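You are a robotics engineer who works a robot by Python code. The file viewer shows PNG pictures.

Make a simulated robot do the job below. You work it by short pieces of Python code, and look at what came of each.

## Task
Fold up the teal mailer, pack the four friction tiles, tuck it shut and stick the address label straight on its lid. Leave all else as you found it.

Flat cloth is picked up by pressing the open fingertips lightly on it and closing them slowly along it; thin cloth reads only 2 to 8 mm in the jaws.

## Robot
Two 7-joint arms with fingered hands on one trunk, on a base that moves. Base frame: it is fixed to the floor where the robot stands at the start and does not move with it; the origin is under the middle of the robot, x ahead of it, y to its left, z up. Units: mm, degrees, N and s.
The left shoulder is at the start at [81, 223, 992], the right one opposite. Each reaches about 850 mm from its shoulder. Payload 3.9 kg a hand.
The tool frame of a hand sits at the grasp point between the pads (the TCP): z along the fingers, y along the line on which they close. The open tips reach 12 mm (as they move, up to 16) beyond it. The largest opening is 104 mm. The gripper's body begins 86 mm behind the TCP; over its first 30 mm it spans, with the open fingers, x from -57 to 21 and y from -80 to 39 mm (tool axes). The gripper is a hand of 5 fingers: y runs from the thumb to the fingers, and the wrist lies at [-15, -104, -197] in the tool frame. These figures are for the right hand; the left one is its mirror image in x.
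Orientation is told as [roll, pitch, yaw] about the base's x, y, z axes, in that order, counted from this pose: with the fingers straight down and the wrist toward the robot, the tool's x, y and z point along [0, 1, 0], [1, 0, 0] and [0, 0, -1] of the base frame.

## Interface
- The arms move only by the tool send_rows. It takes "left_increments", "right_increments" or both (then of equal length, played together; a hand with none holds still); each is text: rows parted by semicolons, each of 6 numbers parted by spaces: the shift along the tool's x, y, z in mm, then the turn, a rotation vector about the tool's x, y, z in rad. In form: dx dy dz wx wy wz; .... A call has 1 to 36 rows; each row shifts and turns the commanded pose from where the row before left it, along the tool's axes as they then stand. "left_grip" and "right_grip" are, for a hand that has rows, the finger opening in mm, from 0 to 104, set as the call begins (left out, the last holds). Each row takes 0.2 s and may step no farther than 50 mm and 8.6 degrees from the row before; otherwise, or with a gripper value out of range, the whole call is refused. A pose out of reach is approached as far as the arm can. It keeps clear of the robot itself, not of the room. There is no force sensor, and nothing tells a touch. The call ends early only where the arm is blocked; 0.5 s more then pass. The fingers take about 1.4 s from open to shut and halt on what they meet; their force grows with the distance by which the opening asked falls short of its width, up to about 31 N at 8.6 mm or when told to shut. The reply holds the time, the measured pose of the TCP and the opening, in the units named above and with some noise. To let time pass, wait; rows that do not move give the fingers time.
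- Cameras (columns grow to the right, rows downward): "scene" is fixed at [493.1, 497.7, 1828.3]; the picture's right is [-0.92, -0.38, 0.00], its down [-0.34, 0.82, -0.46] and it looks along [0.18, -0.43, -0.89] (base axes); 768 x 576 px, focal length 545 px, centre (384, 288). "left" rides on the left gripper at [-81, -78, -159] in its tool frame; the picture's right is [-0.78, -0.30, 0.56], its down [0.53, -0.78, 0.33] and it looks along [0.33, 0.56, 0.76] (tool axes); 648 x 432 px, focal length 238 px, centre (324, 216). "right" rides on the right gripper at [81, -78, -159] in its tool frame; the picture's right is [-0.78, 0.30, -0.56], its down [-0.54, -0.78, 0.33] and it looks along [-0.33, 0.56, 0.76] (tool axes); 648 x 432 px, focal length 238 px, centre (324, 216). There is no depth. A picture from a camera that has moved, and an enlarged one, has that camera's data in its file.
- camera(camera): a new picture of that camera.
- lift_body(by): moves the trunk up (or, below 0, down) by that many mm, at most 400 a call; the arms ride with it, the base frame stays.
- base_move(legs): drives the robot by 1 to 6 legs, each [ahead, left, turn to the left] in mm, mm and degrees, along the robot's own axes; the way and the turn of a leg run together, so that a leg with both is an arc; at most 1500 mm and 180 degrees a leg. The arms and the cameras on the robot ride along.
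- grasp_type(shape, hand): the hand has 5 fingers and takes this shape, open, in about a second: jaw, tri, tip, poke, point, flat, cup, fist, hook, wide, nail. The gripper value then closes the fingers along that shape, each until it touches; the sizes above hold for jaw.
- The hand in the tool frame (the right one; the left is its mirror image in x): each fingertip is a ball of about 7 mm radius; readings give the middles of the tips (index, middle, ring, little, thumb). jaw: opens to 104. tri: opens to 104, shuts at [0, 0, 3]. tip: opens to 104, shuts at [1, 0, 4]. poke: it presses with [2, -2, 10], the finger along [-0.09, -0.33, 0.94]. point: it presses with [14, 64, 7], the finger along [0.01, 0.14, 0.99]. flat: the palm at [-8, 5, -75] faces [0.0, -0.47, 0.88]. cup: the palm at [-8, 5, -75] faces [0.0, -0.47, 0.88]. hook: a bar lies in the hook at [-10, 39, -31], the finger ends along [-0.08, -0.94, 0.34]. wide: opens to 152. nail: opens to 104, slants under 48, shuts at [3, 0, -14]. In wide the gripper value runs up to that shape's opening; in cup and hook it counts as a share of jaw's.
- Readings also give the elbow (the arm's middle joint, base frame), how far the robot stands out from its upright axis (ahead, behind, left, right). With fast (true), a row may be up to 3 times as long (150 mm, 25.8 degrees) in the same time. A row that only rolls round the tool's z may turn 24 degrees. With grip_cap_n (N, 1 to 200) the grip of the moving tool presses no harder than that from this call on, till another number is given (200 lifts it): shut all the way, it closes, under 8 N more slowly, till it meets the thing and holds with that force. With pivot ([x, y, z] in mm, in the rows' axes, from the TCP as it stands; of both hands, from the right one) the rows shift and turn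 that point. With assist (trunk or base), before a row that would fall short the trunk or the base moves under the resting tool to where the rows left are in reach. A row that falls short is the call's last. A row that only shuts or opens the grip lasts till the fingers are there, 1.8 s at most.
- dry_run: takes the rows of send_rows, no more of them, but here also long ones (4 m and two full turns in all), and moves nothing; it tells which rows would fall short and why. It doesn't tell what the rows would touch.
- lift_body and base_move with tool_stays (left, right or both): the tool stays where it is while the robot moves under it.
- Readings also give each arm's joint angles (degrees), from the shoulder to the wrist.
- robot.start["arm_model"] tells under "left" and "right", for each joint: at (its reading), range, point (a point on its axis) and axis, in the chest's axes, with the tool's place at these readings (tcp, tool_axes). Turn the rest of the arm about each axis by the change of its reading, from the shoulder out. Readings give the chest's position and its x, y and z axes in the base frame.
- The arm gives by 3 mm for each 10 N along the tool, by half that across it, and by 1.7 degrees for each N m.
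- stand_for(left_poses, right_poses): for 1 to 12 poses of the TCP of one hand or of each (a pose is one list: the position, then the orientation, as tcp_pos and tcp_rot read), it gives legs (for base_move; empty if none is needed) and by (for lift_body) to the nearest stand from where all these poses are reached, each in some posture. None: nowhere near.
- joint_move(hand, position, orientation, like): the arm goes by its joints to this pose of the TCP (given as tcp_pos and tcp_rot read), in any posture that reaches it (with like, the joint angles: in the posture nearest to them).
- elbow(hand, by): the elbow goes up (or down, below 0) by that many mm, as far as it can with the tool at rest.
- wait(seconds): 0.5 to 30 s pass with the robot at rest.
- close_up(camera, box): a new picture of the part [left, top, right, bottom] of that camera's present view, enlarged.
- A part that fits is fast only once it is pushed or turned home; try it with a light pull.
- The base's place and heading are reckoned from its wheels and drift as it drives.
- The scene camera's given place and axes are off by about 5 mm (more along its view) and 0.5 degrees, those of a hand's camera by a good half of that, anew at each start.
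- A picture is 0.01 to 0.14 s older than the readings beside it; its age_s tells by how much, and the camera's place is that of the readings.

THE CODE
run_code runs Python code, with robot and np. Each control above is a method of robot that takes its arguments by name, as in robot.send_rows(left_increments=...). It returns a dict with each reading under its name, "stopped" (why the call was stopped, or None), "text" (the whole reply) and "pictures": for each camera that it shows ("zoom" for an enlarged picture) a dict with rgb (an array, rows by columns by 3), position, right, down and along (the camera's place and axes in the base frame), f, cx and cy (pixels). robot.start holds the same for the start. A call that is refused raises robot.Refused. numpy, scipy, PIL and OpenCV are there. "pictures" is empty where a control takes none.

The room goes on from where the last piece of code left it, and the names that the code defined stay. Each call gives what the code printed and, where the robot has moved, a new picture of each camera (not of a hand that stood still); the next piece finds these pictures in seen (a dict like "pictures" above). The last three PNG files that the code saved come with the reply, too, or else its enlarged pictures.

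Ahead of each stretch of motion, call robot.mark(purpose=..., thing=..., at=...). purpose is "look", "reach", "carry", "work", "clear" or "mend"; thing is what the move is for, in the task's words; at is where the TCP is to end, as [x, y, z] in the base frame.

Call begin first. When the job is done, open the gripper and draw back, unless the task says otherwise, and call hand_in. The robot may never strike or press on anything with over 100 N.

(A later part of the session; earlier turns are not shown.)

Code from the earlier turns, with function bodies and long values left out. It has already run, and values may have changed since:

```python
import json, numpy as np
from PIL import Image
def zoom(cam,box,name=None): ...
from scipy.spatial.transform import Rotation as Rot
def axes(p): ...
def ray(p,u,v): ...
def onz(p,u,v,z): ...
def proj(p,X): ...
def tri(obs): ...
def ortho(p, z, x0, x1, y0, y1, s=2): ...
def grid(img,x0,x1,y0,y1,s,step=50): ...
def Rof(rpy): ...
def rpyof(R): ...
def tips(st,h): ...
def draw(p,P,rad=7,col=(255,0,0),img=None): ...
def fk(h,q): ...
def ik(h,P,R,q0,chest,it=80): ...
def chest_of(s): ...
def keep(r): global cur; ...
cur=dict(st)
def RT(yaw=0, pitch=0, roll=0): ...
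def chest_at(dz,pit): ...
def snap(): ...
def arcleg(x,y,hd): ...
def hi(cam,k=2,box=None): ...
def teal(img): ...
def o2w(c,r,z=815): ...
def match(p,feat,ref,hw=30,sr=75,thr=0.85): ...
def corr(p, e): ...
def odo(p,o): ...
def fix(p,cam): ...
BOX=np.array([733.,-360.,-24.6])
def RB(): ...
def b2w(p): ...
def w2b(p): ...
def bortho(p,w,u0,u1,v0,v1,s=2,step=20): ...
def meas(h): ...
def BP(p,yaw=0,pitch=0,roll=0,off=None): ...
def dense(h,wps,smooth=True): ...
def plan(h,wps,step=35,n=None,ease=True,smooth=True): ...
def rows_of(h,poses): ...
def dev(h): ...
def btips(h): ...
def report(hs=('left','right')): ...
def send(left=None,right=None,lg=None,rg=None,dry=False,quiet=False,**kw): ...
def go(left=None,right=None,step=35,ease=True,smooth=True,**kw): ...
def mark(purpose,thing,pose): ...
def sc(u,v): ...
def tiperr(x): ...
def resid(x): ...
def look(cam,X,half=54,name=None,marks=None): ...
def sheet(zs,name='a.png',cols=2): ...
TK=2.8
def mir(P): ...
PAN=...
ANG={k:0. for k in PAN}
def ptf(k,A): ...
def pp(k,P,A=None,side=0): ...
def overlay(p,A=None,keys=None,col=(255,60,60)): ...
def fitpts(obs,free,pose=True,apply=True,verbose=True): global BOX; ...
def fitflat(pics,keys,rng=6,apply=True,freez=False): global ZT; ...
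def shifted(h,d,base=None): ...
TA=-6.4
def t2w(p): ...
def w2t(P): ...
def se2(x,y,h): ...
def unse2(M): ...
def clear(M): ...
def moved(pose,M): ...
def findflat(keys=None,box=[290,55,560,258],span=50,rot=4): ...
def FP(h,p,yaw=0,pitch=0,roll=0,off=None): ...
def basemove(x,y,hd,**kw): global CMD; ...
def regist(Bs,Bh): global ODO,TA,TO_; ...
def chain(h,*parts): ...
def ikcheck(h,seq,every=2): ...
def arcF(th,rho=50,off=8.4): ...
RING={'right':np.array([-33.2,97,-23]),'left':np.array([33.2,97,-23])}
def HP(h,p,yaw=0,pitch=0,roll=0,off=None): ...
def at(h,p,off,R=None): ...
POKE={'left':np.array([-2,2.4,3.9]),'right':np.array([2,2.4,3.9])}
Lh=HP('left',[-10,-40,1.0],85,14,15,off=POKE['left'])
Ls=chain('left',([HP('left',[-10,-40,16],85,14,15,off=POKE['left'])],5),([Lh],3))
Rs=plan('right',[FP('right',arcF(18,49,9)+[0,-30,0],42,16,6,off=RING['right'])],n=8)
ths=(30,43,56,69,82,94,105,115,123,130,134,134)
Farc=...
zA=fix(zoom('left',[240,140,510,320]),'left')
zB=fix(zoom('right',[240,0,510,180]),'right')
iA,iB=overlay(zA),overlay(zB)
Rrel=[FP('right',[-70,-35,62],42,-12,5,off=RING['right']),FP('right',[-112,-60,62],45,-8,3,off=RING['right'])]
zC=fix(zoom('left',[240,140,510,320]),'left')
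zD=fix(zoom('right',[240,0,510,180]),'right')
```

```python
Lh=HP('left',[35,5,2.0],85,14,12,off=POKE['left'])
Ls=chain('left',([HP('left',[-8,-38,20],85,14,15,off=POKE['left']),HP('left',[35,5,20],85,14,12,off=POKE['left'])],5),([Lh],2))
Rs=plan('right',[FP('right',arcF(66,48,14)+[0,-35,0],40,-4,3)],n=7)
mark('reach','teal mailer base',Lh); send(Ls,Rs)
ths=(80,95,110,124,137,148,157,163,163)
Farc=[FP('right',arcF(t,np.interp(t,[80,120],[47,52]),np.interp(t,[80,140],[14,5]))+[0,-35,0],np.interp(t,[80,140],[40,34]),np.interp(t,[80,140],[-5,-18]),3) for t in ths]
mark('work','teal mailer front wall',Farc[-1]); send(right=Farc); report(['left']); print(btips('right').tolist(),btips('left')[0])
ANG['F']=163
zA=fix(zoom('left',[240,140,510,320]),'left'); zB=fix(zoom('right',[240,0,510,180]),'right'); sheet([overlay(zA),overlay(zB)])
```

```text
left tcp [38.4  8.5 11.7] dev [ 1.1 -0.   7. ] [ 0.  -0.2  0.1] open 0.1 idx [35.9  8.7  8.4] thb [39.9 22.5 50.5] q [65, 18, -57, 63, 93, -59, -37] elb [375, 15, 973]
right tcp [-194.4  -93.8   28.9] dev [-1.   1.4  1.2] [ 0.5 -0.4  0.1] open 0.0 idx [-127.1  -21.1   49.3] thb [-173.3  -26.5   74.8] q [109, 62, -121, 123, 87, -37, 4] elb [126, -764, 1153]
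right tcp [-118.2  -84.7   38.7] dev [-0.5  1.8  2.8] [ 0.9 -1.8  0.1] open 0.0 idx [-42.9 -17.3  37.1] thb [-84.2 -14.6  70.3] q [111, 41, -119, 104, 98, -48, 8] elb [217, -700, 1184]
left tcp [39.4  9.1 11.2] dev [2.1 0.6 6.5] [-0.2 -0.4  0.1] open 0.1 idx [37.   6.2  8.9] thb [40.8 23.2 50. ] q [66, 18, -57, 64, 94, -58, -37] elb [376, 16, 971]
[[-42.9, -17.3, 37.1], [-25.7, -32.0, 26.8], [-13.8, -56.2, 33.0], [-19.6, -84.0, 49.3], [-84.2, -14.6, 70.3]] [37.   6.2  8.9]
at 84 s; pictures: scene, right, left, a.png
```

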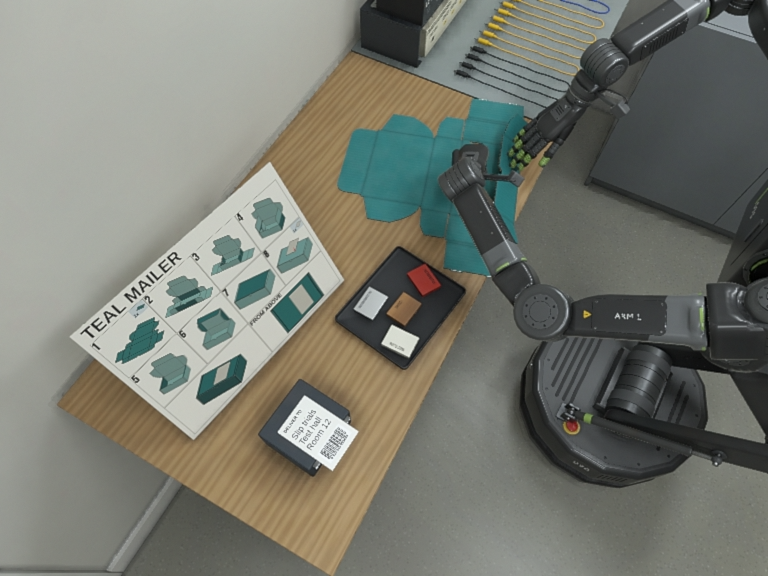

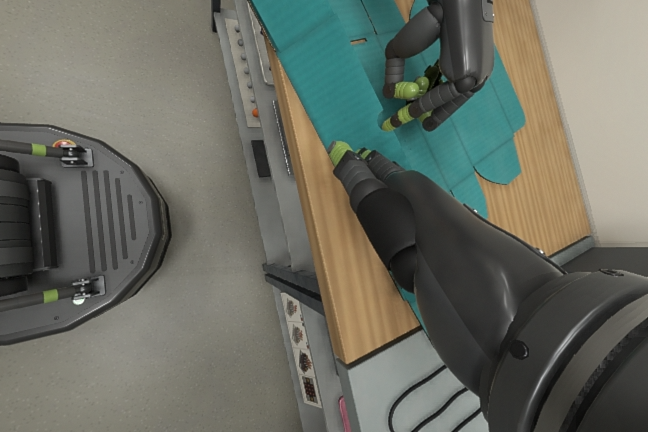

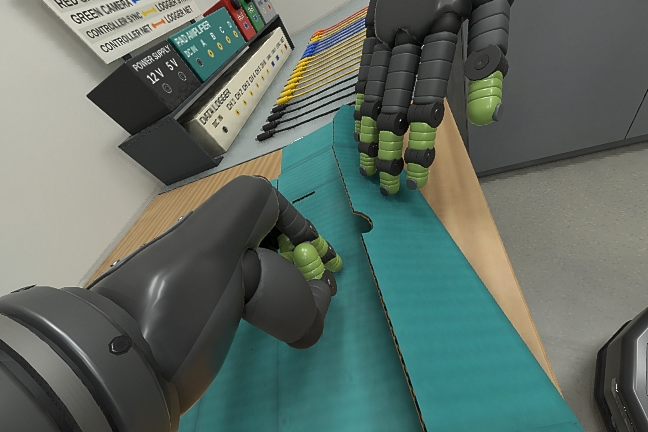

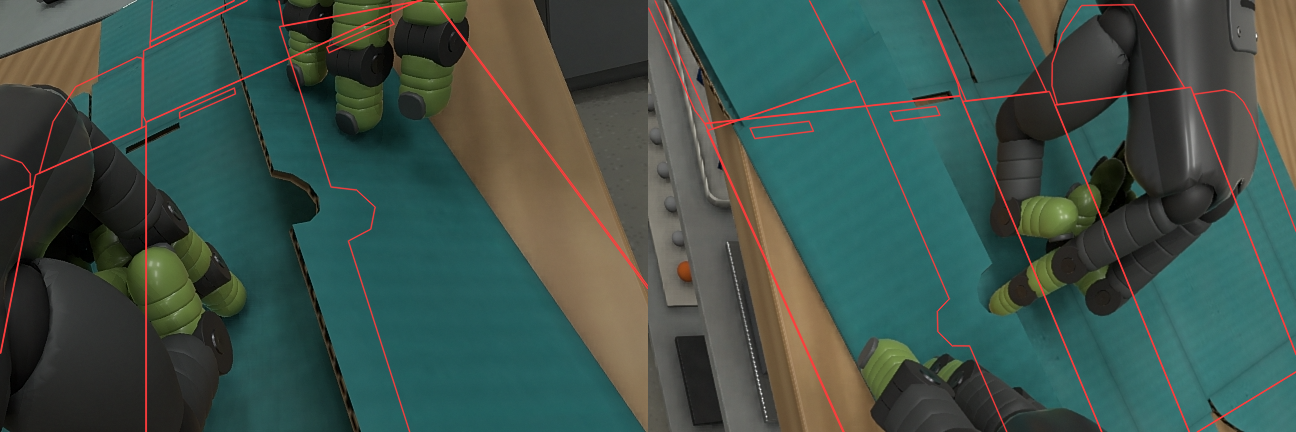

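```python
p=findflat(keys=[k for k in PAN if k not in('F','eFL','eFR')],box=[320,70,600,280],rot=7)
fitpts([(zA,(273,175),'F',(-138.3,-11),-1),(zA,(296,226),'F',(-138.3,11),-1)],['F'],pose=False)
sheet([overlay(zA),overlay(zB),overlay(p)]); print(btips('right').tolist(),btips('left')[0])
```

```text
n 313 box [ 569.23 -349.03   10.7 ] shift [-0.64  0.17 -0.1   0.  ] med 0.37
moved by [22.6  6.6  3.9] table coords [[ 98.3 228.8]] 17.0
{'F': np.float64(144.4)} box [ 569.2 -349.    10.7] shift [0. 0. 0.] res [-1.1, -1.2, -2.5, -0.2]
[[-67.3, -16.6, 37.1], [-51.2, -32.5, 26.8], [-41.0, -57.5, 33.0], [-48.6, -84.8, 49.3], [-108.4, -11.1, 70.3]] [13.9  1.3  8.9]
at 84 s; pictures: a.png
```

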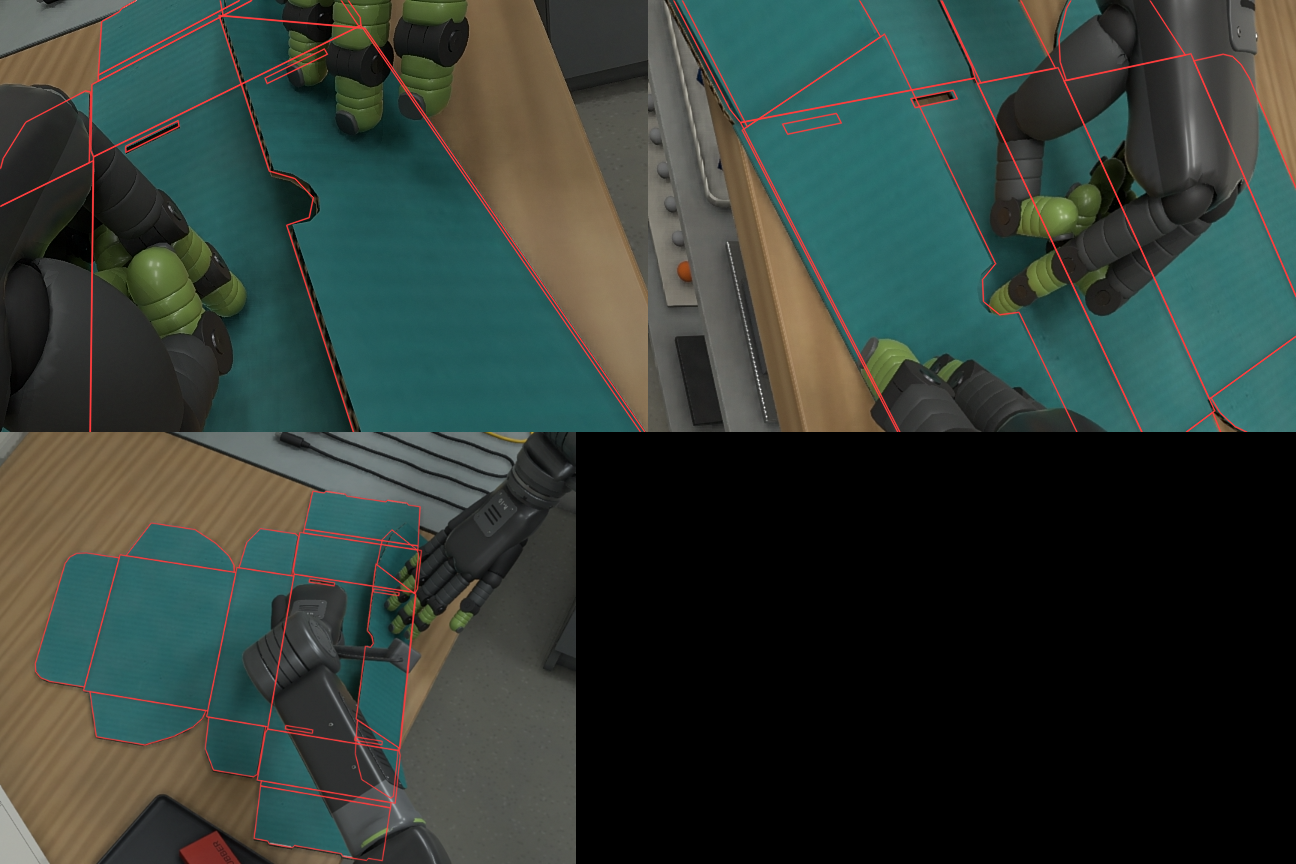

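```python
Rp=[shifted('right',[3,0,-4]),shifted('right',[7,0,-7]),shifted('right',[10,0,-9]),shifted('right',[10,0,-9])]
mark('work','teal mailer front wall',Rp[-1]); send(right=Rp); report(['left'])
p=findflat(keys=[k for k in PAN if k not in('F','eFL','eFR')],box=[320,70,600,280],rot=3)
ANG['F']=160
zA=fix(zoom('left',[240,140,510,320]),'left'); zB=fix(zoom('right',[240,0,510,180]),'right'); sheet([overlay(zA),overlay(zB)]); print(btips('right').tolist(),btips('left')[0])
```

```text
right tcp [-135.7  -78.7   32.5] dev [1.1 2.  5.6] [ 0.9 -2.6  0.4] open 0.0 idx [-56.2 -16.1  32.1] thb [-97.6 -10.9  64.8] q [110, 40, -119, 102, 98, -47, 7] elb [224, -694, 1176]
left tcp [17.1  4.3 12. ] dev [2.7 0.7 7.3] [-0.2 -0.5  0.1] open 0.1 idx [14.5  1.6  9.6] thb [19.4 18.4 50.8] q [66, 18, -57, 64, 94, -58, -37] elb [376, 16, 971]
n 329 box [ 583.38 -343.53   12.75] shift [-0.8  -0.94  0.05  0.  ] med 0.37
moved by [14.2  5.5  2. ] table coords [[111.7 235.8]] 19.0
[[-71.7, -16.3, 32.1], [-48.2, -31.1, 27.5], [-54.0, -57.8, 26.0], [-55.3, -85.0, 44.3], [-113.0, -9.7, 64.8]] [-0.5 -1.2  9.6]
at 85 s; pictures: scene, right, a.png
```

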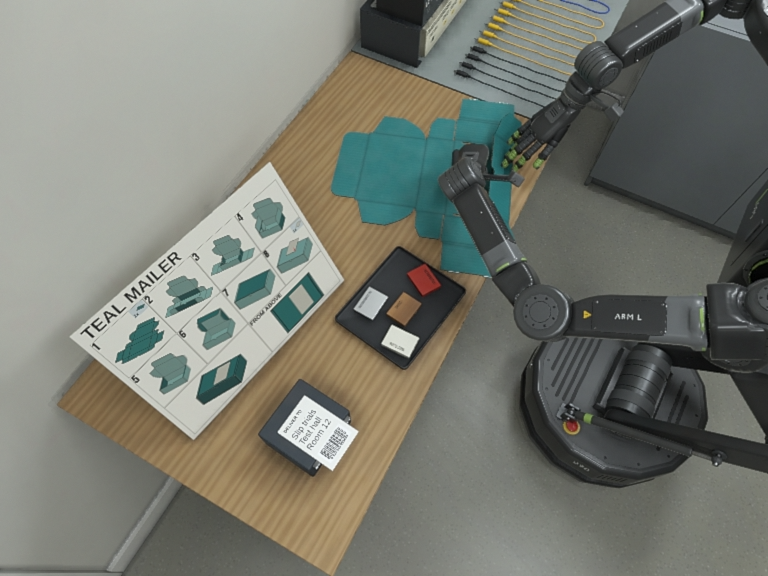

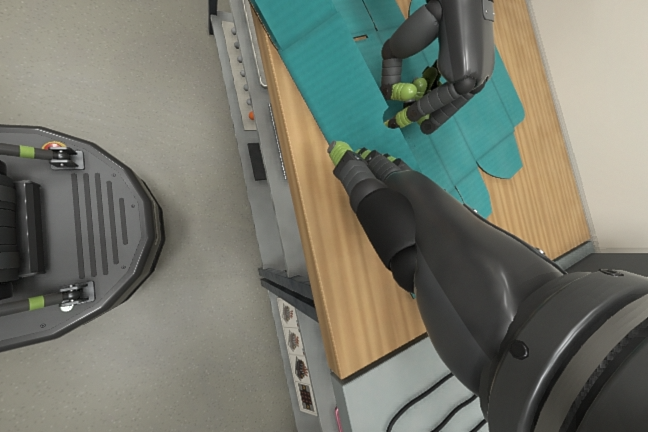

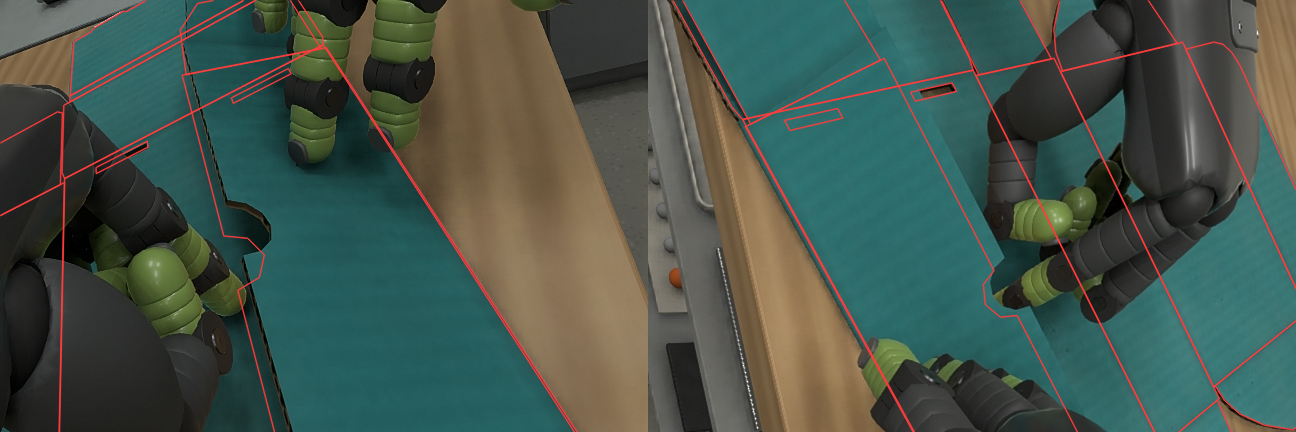

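```python
Rrel=[FP('right',[-62,-33,38],34,-16,3),FP('right',[-85,-36,50],35,-12,3),FP('right',[-112,-40,52],36,-8,3)]
mark('clear','teal mailer front wall',Rrel[-1]); go(right=Rrel,step=16); report(['left'])
p=findflat(keys=[k for k in PAN if k not in('F','eFL','eFR')],box=[320,70,600,280],rot=3)
ANG['F']=77
zA=fix(zoom('left',[270,140,540,320]),'left'); zB=fix(zoom('right',[240,0,510,180]),'right'); sheet([overlay(zA),overlay(zB),overlay(p)])
```

```text
right tcp [-205.4  -93.3   46.7] dev [ 0.7  1.2 -1. ] [ 0.1  0.1 -0.2] open 0.0 idx [-132.   -24.7   59.1] thb [-176.8  -25.6   87.7] q [112, 55, -118, 114, 99, -45, -5] elb [157, -748, 1166]
left tcp [ 2.2 -0.6 11.7] dev [ 2.7 -1.4  7. ] [-0.3 -0.3  0.1] open 0.1 idx [-0.9 -2.9 10.2] thb [ 5.2 13.4 50.5] q [66, 19, -57, 64, 94, -58, -36] elb [380, 19, 972]
n 309 box [ 583.37 -343.55   12.76] shift [-0.99 -0.24  0.01  0.  ] med 0.37
moved by [-0. -0.  0.] table coords [[111.7 235.8]] 19.0
at 87 s; pictures: scene, right, a.png
```

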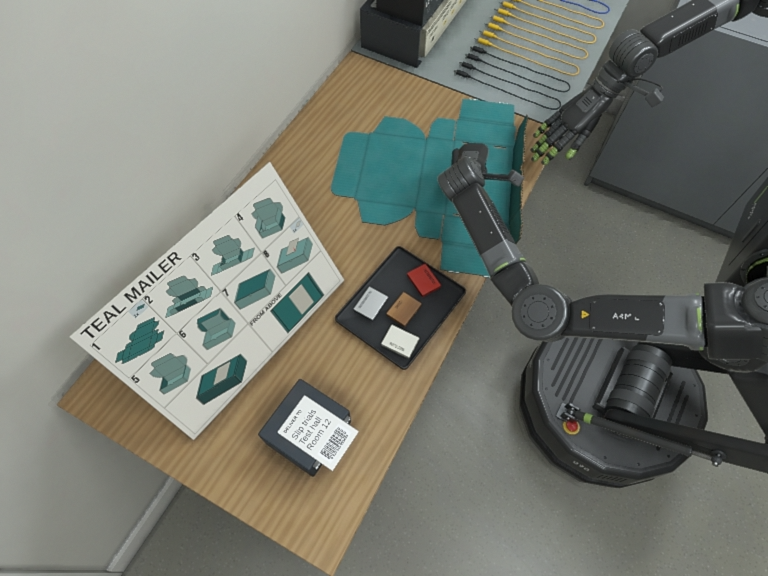

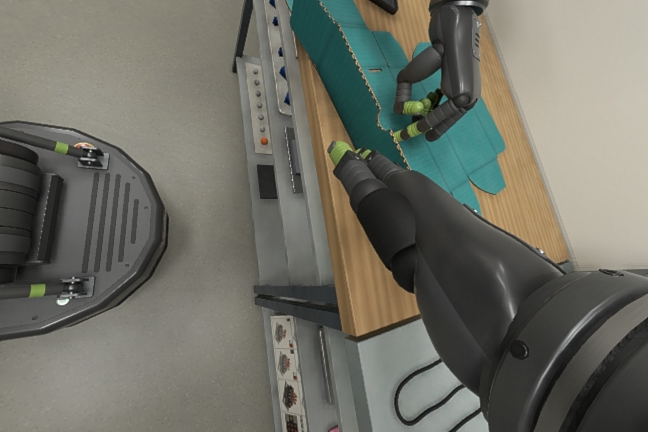

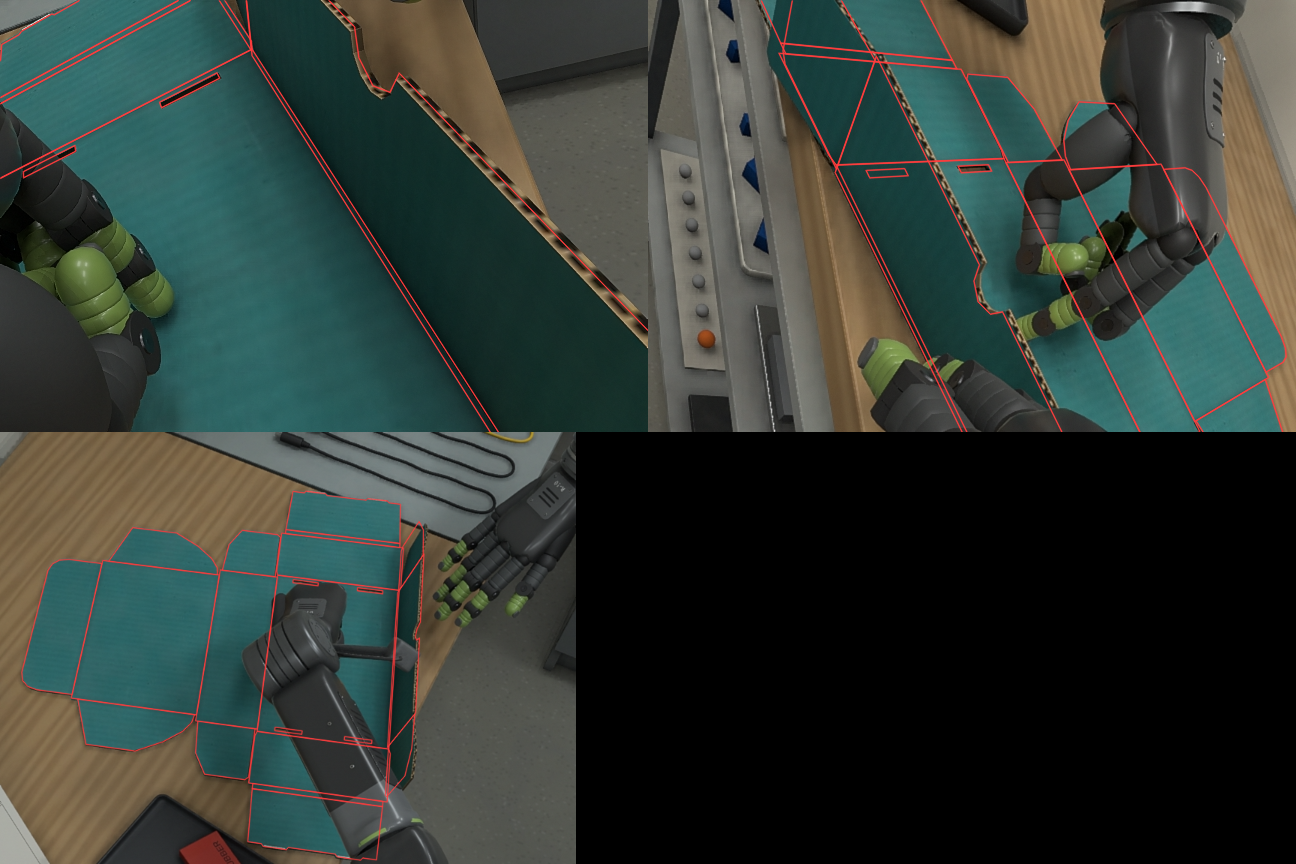

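```python
from contextlib import contextmanager
@contextmanager
def frame(B):
    B0=BOX.copy(); BOX[:]=B
    try: yield
    finally: BOX[:]=B0
Bt=np.r_[t2w([110,215]),TA]; RobF=se2(*Bt)@se2(-400,-45,10); RobN=se2(*cur['robot x, y, heading']); Mb=RobF@np.linalg.inv(RobN); print(unse2(RobF))
THF={'right':np.array([40.3,56.8,-47.2]),'left':np.array([-40.3,56.8,-47.2])}
def arcB(th,rho=55,off=9):
    t=np.radians(th); return np.array([71.3+rho*np.cos(t)+off*np.sin(t),0,1.4+rho*np.sin(t)-off*np.cos(t)])
Lpre=BP([-82,-8,115],0,5); Lpinch=BP([-80,-8,42],0,5)
with frame(Bt):
    Rwait=FP('right',[175,-230,28],88,18); Rin=FP('right',[176,-16,18],90,20)
    Barc=[FP('right',arcB(t)+[0,-70,0],90,20,off=THF['right']) for t in(30,60,90,120,160)]
    Lup=BP([-76,-8,195],0,5); Lhold=FP('left',[25,-30,0],20,-12)
def ik_at(h,poses,Rob,q=None):
    cp,cR=chest_of(cur); M=Rob@np.linalg.inv(se2(*cur['robot x, y, heading'])); ch=moved((cp,cR),M); q=np.array(cur[h+'_joint angles']) if q is None else q
    for P,R in poses:
        q,e,a,el=ik(h,P,R,q,ch,60); print(h,q.round().astype(int).tolist(),round(e),round(a),el.round().astype(int).tolist())
ik_at('left',[Lpre,Lpinch,Lup,Lhold],RobF); ik_at('right',[Rwait,Rin]+Barc,RobF)
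Mi=np.linalg.inv(Mb); print(w2b(moved(Lpre,Mi)[0]),w2b(moved(Rwait,Mi)[0]))
```

```text
[ 176.85254285 -365.11625818    3.73809949]
left [121, 1, -105, 129, 72, -93, 137] 0 0 [494, -131, 1254]
left [105, 0, -111, 128, 57, -99, 139] 0 0 [520, -136, 1167]
left [127, 15, -94, 134, 75, -86, 111] 0 0 [465, -55, 1285]
left [89, 20, -101, 126, 53, -78, 81] 0 0 [500, -22, 1081]
right [53, 56, -48, 58, 124, -81, -92] 0 0 [397, -837, 996]
right [50, 36, -41, 70, 104, -69, -72] 0 0 [441, -752, 934]
right [47, 34, -36, 70, 100, -71, -72] 0 0 [437, -742, 921]
right [46, 36, -34, 78, 99, -71, -66] 0 0 [427, -755, 921]
right [42, 39, -33, 86, 99, -70, -61] 0 0 [410, -771, 919]
right [38, 42, -32, 93, 98, -67, -59] 0 0 [390, -784, 914]
right [31, 43, -31, 98, 96, -64, -59] 0 0 [364, -791, 903]
[-242.46439737   81.24798877  115.        ] [-216.14610261 -307.05745529  -23.80543288]
at 87 s; pictures: none, as the robot has not moved
```

```python
Lpre=BP([-84,4,105],0,5)
Rw=moved((Rwait[0]+[0,0,40],Rwait[1]),Mi)
Lw=[shifted('left',[0,0,30]),HP('left',[-20,2,95],70,12,8),Lpre]
go(Lw,Rw,dry=True)
mark('reach','teal mailer front wall',Lpre); go(Lw,Rw)
keep(robot.grasp_type(shape='jaw',hand='left'))
M=basemove(*unse2(RobF),tool_stays='left'); report()
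```

```text
every row is in reach
left fingertips at the last pose, as now bent (base frame): [[504.0, -360.0, 924.0], [491.0, -352.0, 973.0], [484.0, -337.0, 981.0], [479.0, -326.0, 988.0], [495.0, -367.0, 967.0]]
right fingertips at the last pose, as now bent (base frame): [[461.0, -607.0, 890.0], [486.0, -606.0, 888.0], [501.0, -625.0, 884.0], [513.0, -654.0, 894.0], [418.0, -638.0, 899.0]]
left tcp [-84.2   2.6 105.3] dev [-0.2 -1.4  0.3] [0.3 0.1 0.1] open 0.1 idx [-83.6  -0.6 102.8] thb [-91.7  -2.8 145.6] q [86, 4, -81, 95, 40, -112, 100] elb [408, -72, 1070]
right tcp [-216.  -307.    15.2] dev [ 0.1  0.  -1. ] [ 0.4  0.3 -0. ] open 0.0 idx [-178.  -230.7   69.7] thb [-225.9 -252.    78. ] q [82, 64, -95, 63, 151, -71, -98] elb [113, -767, 1080]
stopped None [173.2, -362.3, 3.8]
left tcp [-85.    2.5 104.5] dev [-1.  -1.5 -0.5] [0.3 0.  0.3] open 98.0 idx [-25.7  -2.8 106.8] thb [-144.3    2.3   98.3] q [98, 5, -92, 132, 60, -116, 129] elb [523, -107, 1133]
right tcp [  37.7 -378.1   14.1] dev [ 2.3 -3.8 -2.1] [0.2 0.3 0. ] open 0.0 idx [  55.7 -294.8   68.6] thb [  14.5 -327.1   76.9] q [83, 64, -95, 63, 150, -71, -98] elb [404, -860, 1079]
at 97 s; pictures: scene, right, left
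```

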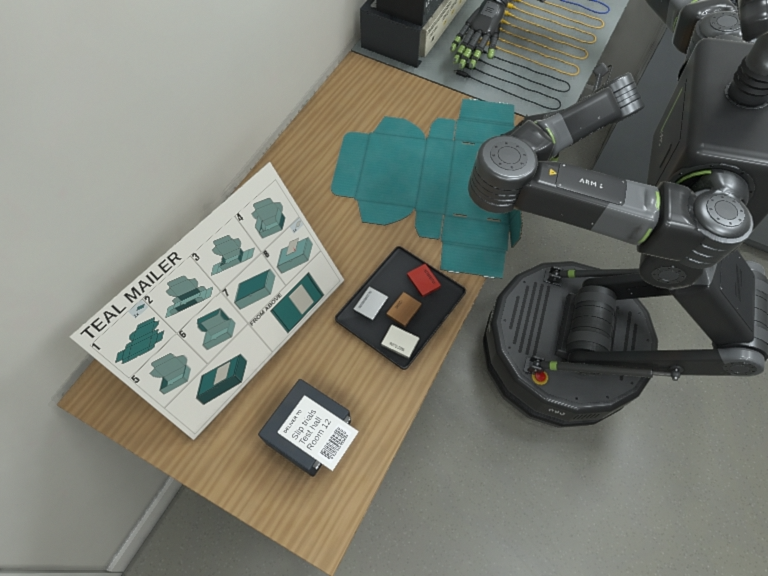

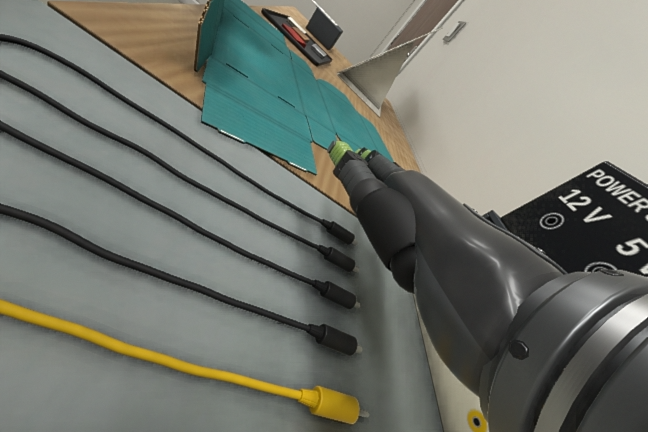

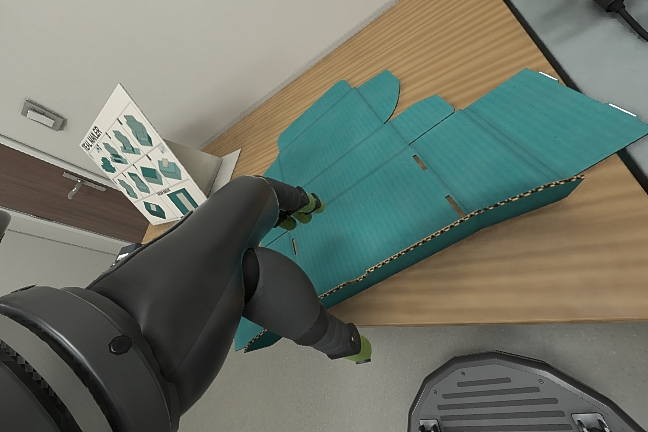

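```python
CMD={h:meas(h) for h in('left','right')}
FLAT=[k for k in PAN if k not in('F','eFL','eFR')]
p=findflat(keys=FLAT,box=[320,70,600,280],rot=1); Bs=BOX.copy()
HL9=fix(hi('left',2,[324,0,648,432]),'left'); HL9b=fix(zoom('left',[240,50,564,266]),'left')
fitflat([HL9,HL9b],FLAT,10); regist(Bs,BOX); Image.fromarray(overlay(HL9b)).save('a.png')
Bt=np.r_[t2w([110,215]),TA]
Lpinch=BP([-81,4,42],0,8)
with frame(Bt):
    Lup=BP([-72,4,188],0,8); Rwait=FP('right',[175,-230,30],88,18)
Lmid=(Lpinch[0]+[0,0,45],Lpinch[1])
send(chain('left',([Lpinch],4),([Lmid,Lup],10)),chain('right',([Rwait],6)),dry=True)
```

```text
n 324 box [ 583.36 -343.42   12.73] shift [-0.98 -0.09 -0.02  0.  ] med 0.37
moved by [-0.   0.1 -0. ] table coords [[111.7 235.9]] 19.0
n 407 box [ 580.97 -342.86   13.12] shift [-2.39  0.56  0.38  0.  ] med 0.38
odo [-3.39 -2.68  0.3 ]
every row is in reach
left fingertips at the last pose, as now bent (base frame): [[564.0, -363.0, 1015.0], [566.0, -347.0, 1014.0], [568.0, -331.0, 1017.0], [564.0, -314.0, 1037.0], [447.0, -345.0, 1000.0]]
right fingertips at the last pose, as now bent (base frame): [[703.0, -616.0, 854.0], [726.0, -609.0, 852.0], [747.0, -623.0, 848.0], [765.0, -648.0, 858.0], [669.0, -657.0, 862.0]]
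at 97 s; pictures: scene, a.png
```

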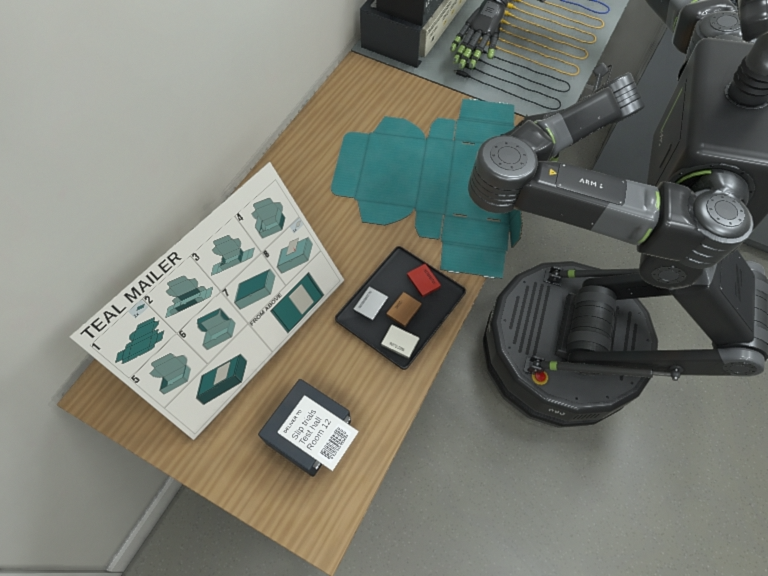

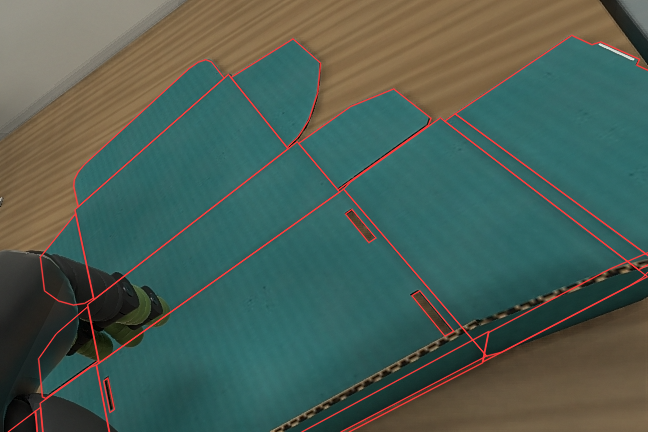

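```python
Lpinch=BP([-79,4,42],0,8); Lmid=(Lpinch[0]+[0,0,45],Lpinch[1])
mark('reach','teal mailer front wall',Lpinch)
send(plan('left',[Lpinch],n=5),plan('right',[Rwait],n=5),lg=40)
send([CMD['left']],lg=0); print(cur['left_fingertips'])
mark('carry','teal mailer',Lup)
send(plan('left',[Lmid,Lup],n=10))
BOX[:]=Bt; report()
```

```text
left tcp [-78.5   4.9  42.3] dev [0.5 0.9 0.3] [-0.2  0.1 -0.1] open 38.8 idx [-52.6  -0.2  42. ] thb [-105.     5.    35.4] q [102, 2, -110, 132, 53, -106, 140] elb [525, -128, 1148]
right tcp [  37.7 -375.8  -21.2] dev [-0.1  2.6  0.6] [-0.   0.2 -0.3] open 0.0 idx [  56.1 -292.3   32.9] thb [  14.7 -324.4   41.3] q [73, 62, -85, 60, 146, -72, -99] elb [408, -851, 1053]
left tcp [-78.9   4.5  42.4] dev [0.1 0.5 0.4] [-0.2  0.  -0.2] open 0.0 idx [-74.3  -1.2  39.3] thb [-86.8   3.7  39.2] q [102, 2, -110, 132, 53, -106, 140] elb [523, -126, 1151]
[[-5.7, 4.2, 3.7], [8.7, 3.2, 3.4], [27.2, 1.9, 0.0], [42.2, 0.5, -12.0], [-0.8, -8.3, 2.1]]
left tcp [-75.    7.  189.3] dev [ 0.2 -1.   1.3] [-0.1  0.1 -0. ] open 0.0 idx [-71.8  -0.9 185.2] thb [-82.8   7.3 186.9] q [121, 17, -91, 137, 69, -93, 112] elb [476, -45, 1251]
left tcp [-71.5   3.1 189.3] dev [ 0.5 -0.9  1.3] [-0.1  0.1 -0. ] open 0.0 idx [-65.9  -3.3 185.2] thb [-79.    0.9 186.9] q [121, 17, -91, 137, 69, -93, 112] elb [476, -45, 1251]
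right tcp [ 159.5 -323.9  -20.7] dev [-1.2  0.7  1.1] [-0.1  0.2 -0.3] open 0.0 idx [ 149.7 -239.    33.4] thb [ 121.  -282.8   41.8] q [73, 62, -85, 60, 146, -72, -99] elb [405, -851, 1050]
at 103 s; pictures: scene, right, left
```

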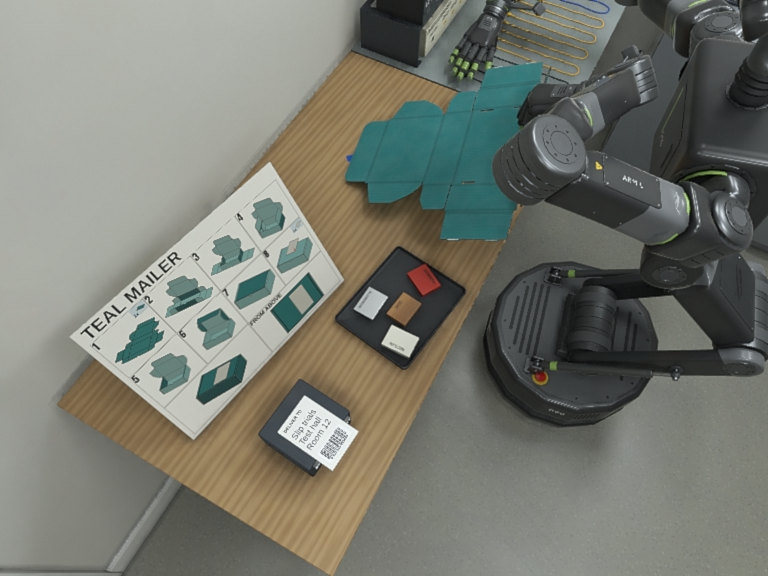

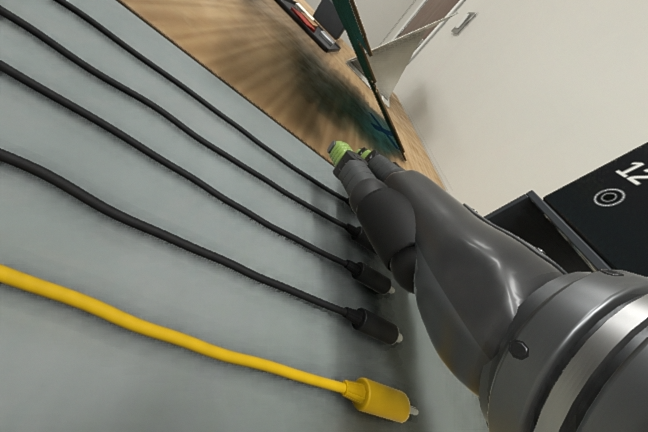

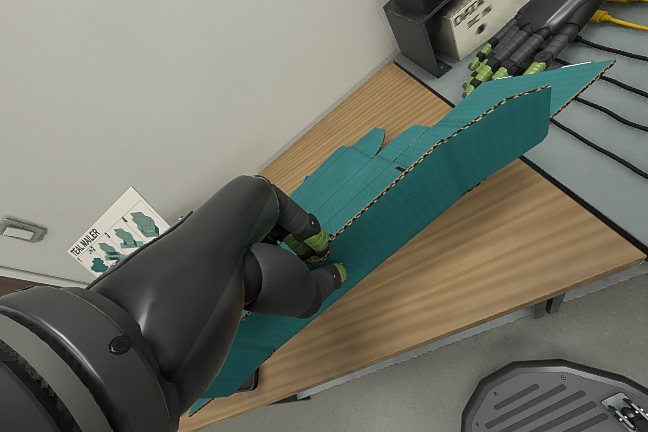

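```python
ANG.update(tz=0.,tp=0.,tr=0.)
def ptf(k,A):
    par,pt,ax,_=PAN[k]
    if par is None: return Rot.from_euler('xy',[A['tr'],A['tp']],degrees=True).as_matrix(),np.array([0,0,A['tz']])
    Rp,tp=ptf(par,A); R=Rot.from_rotvec(np.radians(A[k])*np.array([*ax,0.])).as_matrix(); c=np.array([*pt,TK/2])
    return Rp@R,Rp@(c-R@c)+tp
pS=fix(zoom('scene',[330,50,570,250]),'scene'); pL=fix(zoom('left',[290,40,630,267]),'left'); pR=fix(zoom('right',[280,0,520,160]),'right')
Image.fromarray(pS['rgb']).save('a.png');Image.fromarray(pL['rgb']).save('b.png');Image.fromarray(pR['rgb']).save('c.png')
```

```text
at 103 s; pictures: a.png, b.png, c.png
```

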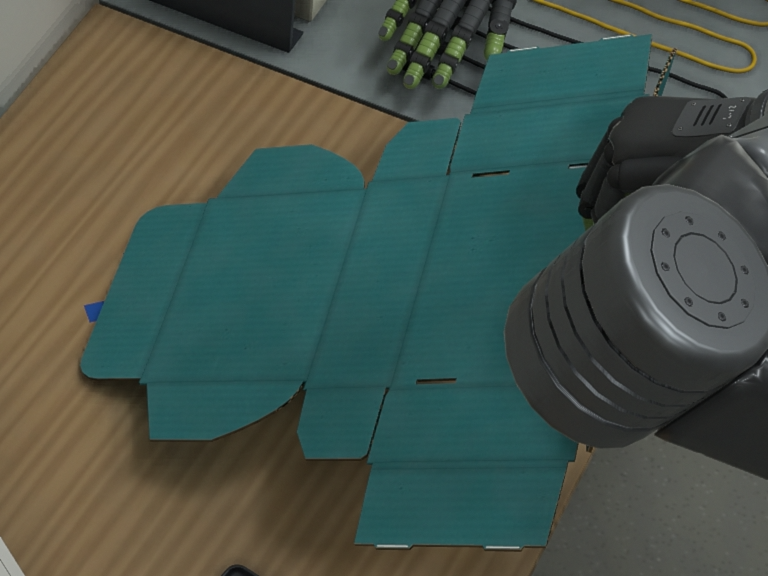

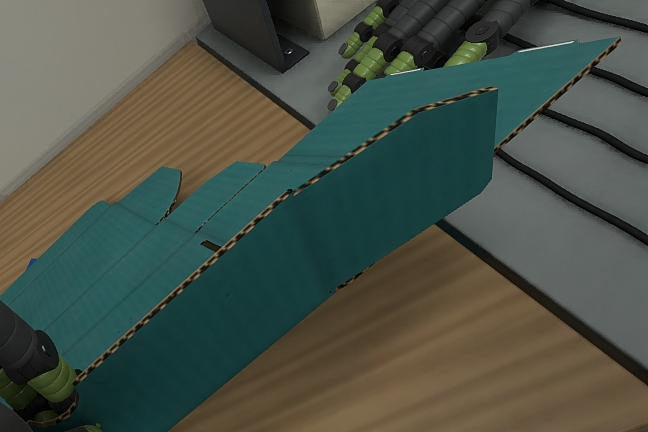

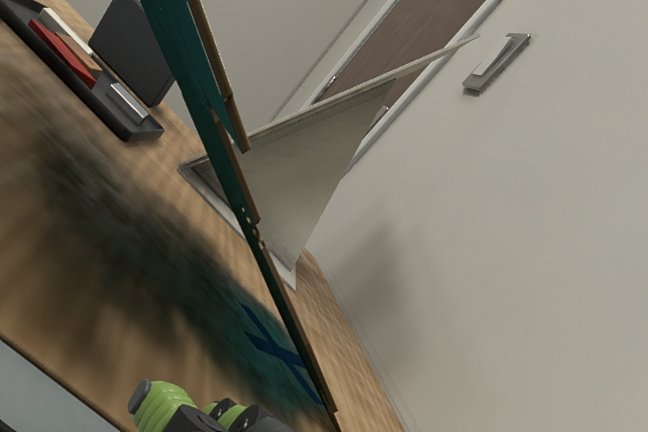

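```python
ANG.update(tz=110,tp=20)
obs=[(pS,(356,544),'iL',(66,251.6),1),(pS,(546,546),'iL',(-66,251.6),1),(pS,(490,55),'iR',(66,-251.6),1),(pS,(651,35),'iR',(-66,-251.6),1),
(pS,(416,382),'base',(52.5,106.7),1),(pS,(473,175),'base',(52.5,-106.7),1),(pS,(150,439),'dL',(251.5,159.7),1),(pS,(257,148),'dR',(251.5,-159.7),1),
(pS,(140,382),'lid',(278.3,102),1),(pS,(208,200),'lid',(278.3,-102),1),(pS,(304,384),'B',(139,104),1),(pS,(366,187),'B',(139,-104),1),(pS,(408,123),'eBR',(120.5,-177),1),(pS,(304,458),'eBL',(120.5,177),1),
(pL,(618,38),'iR',(-66,-251.6),1),(pL,(367,80),'iR',(66,-251.6),1),(pL,(163,167),'dR',(251.5,-159.7),1),(pL,(497,89),'eFR',(-120.5,-177),-1),(pL,(293,194),'F',(-138.3,-110),-1),(pR,(335,412),'dR',(251.5,-159.7),0)]
fitpts(obs,['tz','tp','tr','B','lid','F','eFR','oL','oR'])
print(w2t(BOX),BOX[2]-TA)
Bair=BOX.copy()
def inBt(P): 
    W=b2w(P)
    with frame(Bt): return w2b(W).round().tolist()
for k,P in(('eBR',(120,-177)),('eBR',(77,-177)),('dR',(198,-160)),('dR',(251,-160)),('iR',(66,-252)),('B',(139,-102)),('B',(139,102)),('tuck',(339,-76)),('tuck',(339,76)),('F',(-71,-110)),('F',(-71,110))): print(k,P,inBt(pp(k,P)))
sheet([overlay(pS),overlay(pL),overlay(pR)],cols=3)
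```

```text
{'tz': np.float64(119.6), 'tp': np.float64(21.4), 'tr': np.float64(0.8), 'B': np.float64(0.2), 'lid': np.float64(1.5), 'F': np.float64(69.8), 'eFR': np.float64(-7.2), 'oL': np.float64(-0.5), 'oR': np.float64(0.2)} box [ 569.9 -348.2    6.8] shift [-7.2 15.3 12.7] res [-1.6, 0.1, 0.2, 0.5, -0.6, -0.2, 1.3, -0.4, 0.0, -0.2, -0.7, 0.4, -1.0, 0.6, -1.5, 1.4, -0.8, 0.5, 0.4, -0.7, 0.9, -1.2, 0.6, 0.1, -0.3, 0.1, 0.7, 0.4, 2.2, -0.6, 0.0, 0.5, -0.9, 1.0, 0.1, -0.2, 0.0, -0.0, 1.0, 0.8]
[[101.26469494 229.45754619]] 12.696904081187267
eBR (120, -177) [139.0, -134.0, 75.0]
eBR (77, -177) [100.0, -143.0, 90.0]
dR (198, -160) [207.0, -101.0, 48.0]
dR (251, -160) [255.0, -90.0, 30.0]
iR (66, -252) [106.0, -218.0, 94.0]
B (139, -102) [140.0, -57.0, 69.0]
B (139, 102) [96.0, 143.0, 72.0]
tuck (339, -76) [318.0, 10.0, 2.0]
tuck (339, 76) [285.0, 159.0, 4.0]
F (-71, -110) [-49.0, -107.0, 145.0]
F (-71, 110) [-97.0, 107.0, 148.0]
at 103 s; pictures: a.png
```

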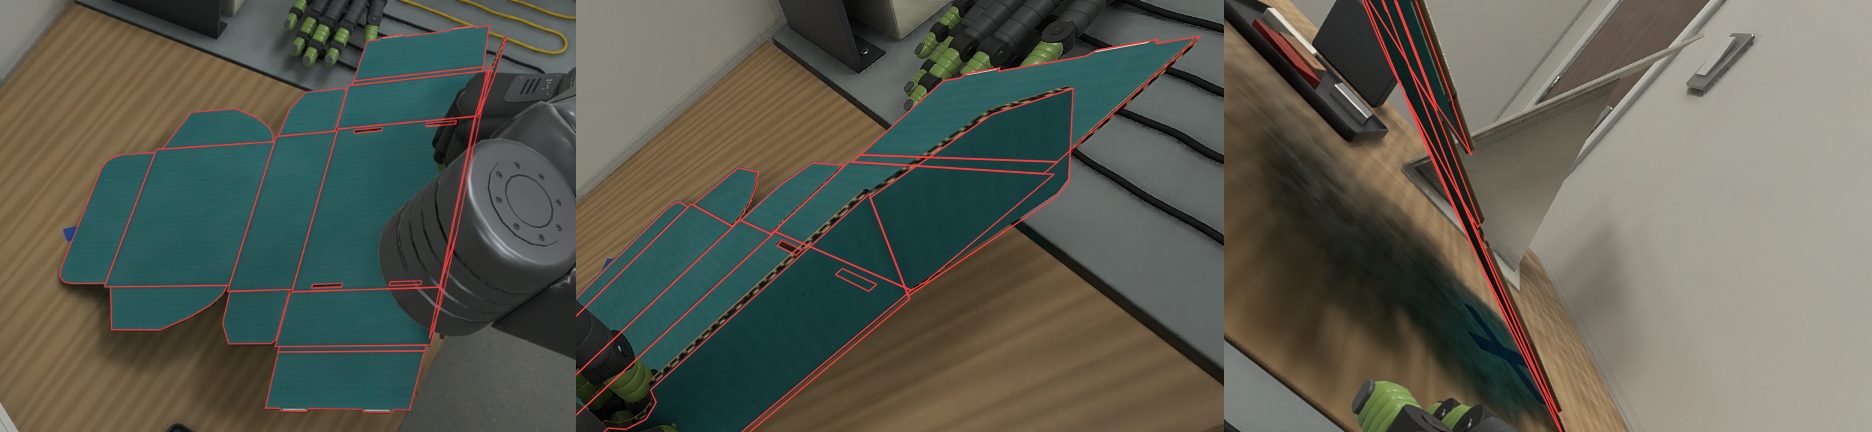

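```python
with frame(Bt):
    Lup2=BP([-72,2,190],-12,8)
    Rw=[FP('right',[155,-165,24],90,20),FP('right',[150,-100,16],90,20),FP('right',[152,-22,14],90,20)]
mark('reach','teal mailer back wall',Rw[-1])
send(plan('left',[Lup2],n=5),[CMD['right']]*2+plan('right',Rw,n=9))
BOX[:]=Bair; BOX[:]=unse2(se2(*Bair)@se2(-50,0,0)@se2(0,0,-12)@se2(50,0,0))
pS=fix(zoom('scene',[330,50,570,250]),'scene'); Image.fromarray(overlay(pS)).save('a.png')
```

```text
left tcp [-65.4   2.3 190.9] dev [-0.9  0.5  0.9] [ 0.1 -0.3  0.3] open 0.0 idx [-62.2  -6.2 186.6] thb [-73.1   3.4 188.4] q [119, 22, -90, 139, 66, -85, 100] elb [470, -12, 1239]
right tcp [ 117.3 -157.3  -39.8] dev [-0.2  2.   1.3] [-0.1  0.1 -0.1] open 0.0 idx [122.7 -73.9  17.2] thb [  86.4 -112.    24. ] q [73, 49, -89, 78, 140, -46, -84] elb [453, -803, 1028]
at 106 s; pictures: scene, right, left, a.png
```

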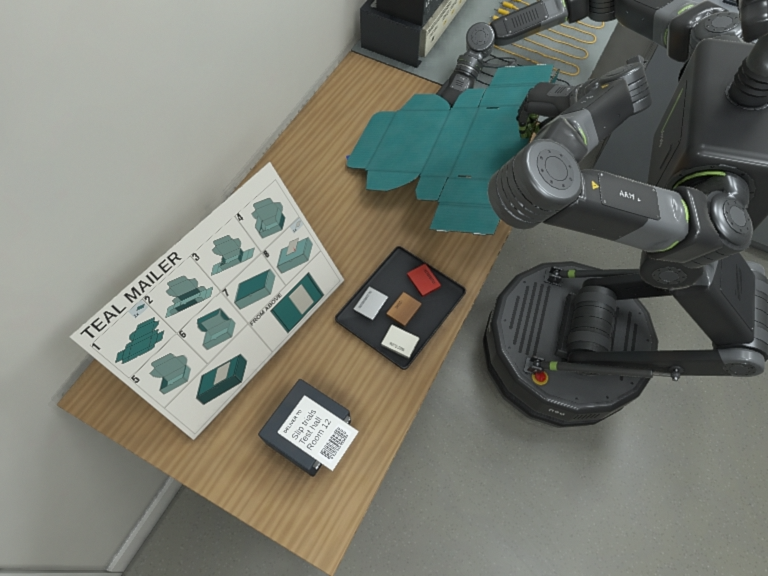

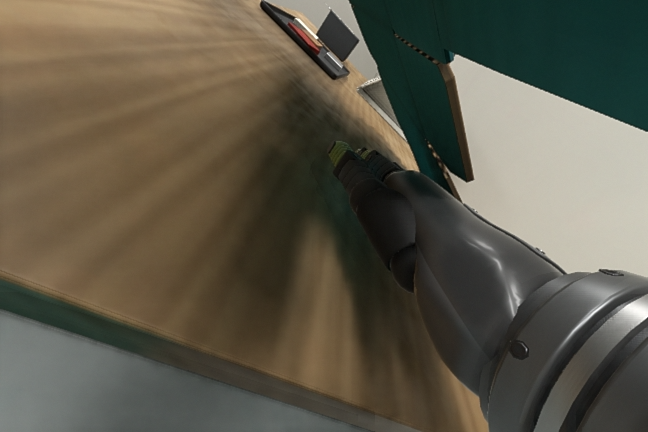

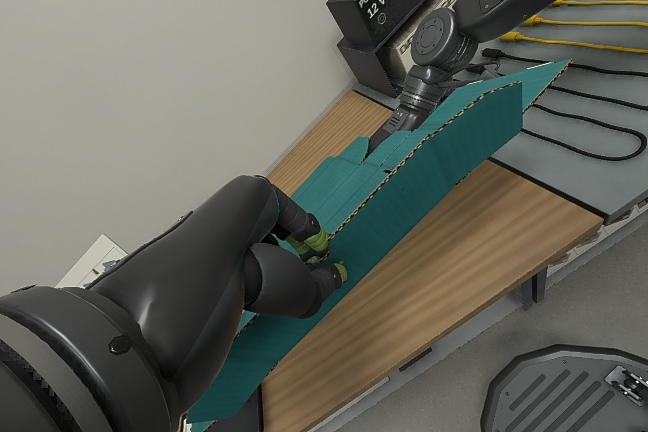

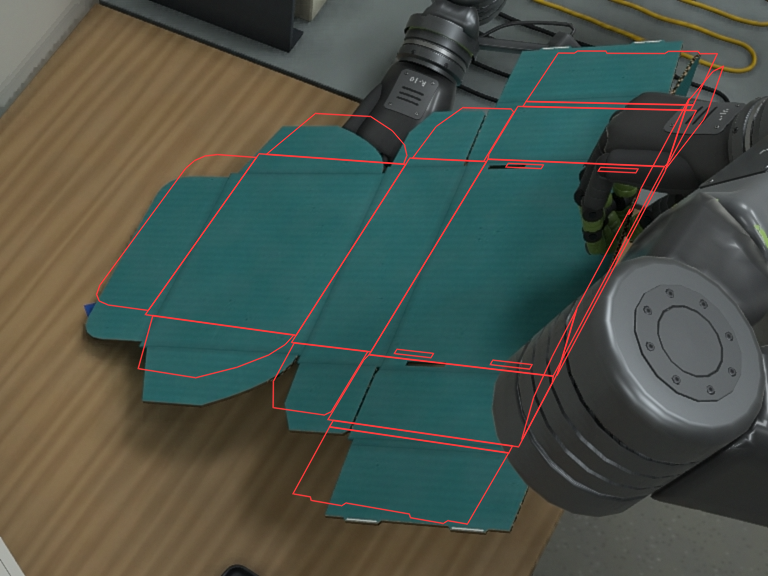

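```python
with frame(Bt):
    Ldn=BP([-76,-3,44],-12,8); Rl=FP('right',[168,-18,12],90,20)
mark('carry','teal mailer',Ldn)
send(plan('left',[Ldn],n=9),plan('right',[Rl],n=9))
mark('clear','teal mailer front wall',(Ldn[0]+[0,0,60],0))
send([CMD['left']],lg=40)
with frame(Bt): Lo=FP('left',[15,-15,105],22,-12)
send(plan('left',[shifted('left',[0,0,48]),Lo],n=6),lg=60)
keep(robot.grasp_type(shape='flat',hand='left'))
BOX[:]=unse2(se2(*Bt)@se2(-71,-5,0)@se2(0,0,5)@se2(71,0,0)); ANG.update(tz=10,tp=-8,tr=0,F=80,B=0,lid=0)
pS=fix(zoom('scene',[330,50,570,280]),'scene'); pL=fix(robot.camera(camera='left')['pictures']['left'],'left'); Image.fromarray(overlay(pS)).save('a.png')
```

```text
left tcp [-67.9  -6.6  45.3] dev [ 0.6 -0.4  1.3] [ 0.1 -0.2 -0.2] open 0.0 idx [-64.5 -13.8  41.5] thb [-75.5  -5.9  42.4] q [101, 16, -112, 140, 34, -86, 111] elb [508, -47, 1144]
right tcp [ 162.1 -115.6  -43.2] dev [-1.   1.7 -0.1] [-0.1  0.1  0. ] open 0.0 idx [149.9 -32.9  13.8] thb [122.4 -77.8  20.6] q [72, 46, -88, 73, 140, -49, -85] elb [462, -792, 1024]
left tcp [-67.9  -6.6  45.1] dev [ 0.6 -0.4  1.1] [ 0.1 -0.1 -0.2] open 39.3 idx [-42.4 -19.3  44.6] thb [-95.2  -0.6  38. ] q [101, 16, -112, 140, 34, -86, 111] elb [508, -47, 1144]
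left tcp [-81.   13.8 109.4] dev [0.8 1.5 1.7] [ 0.1 -0.1 -0.1] open 60.7 idx [-50.8  -5.4  97.7] thb [-115.9   28.3  115. ] q [112, 24, -99, 132, 75, -73, 80] elb [482, 0, 1201]
at 113 s; pictures: scene, right, left, a.png
```

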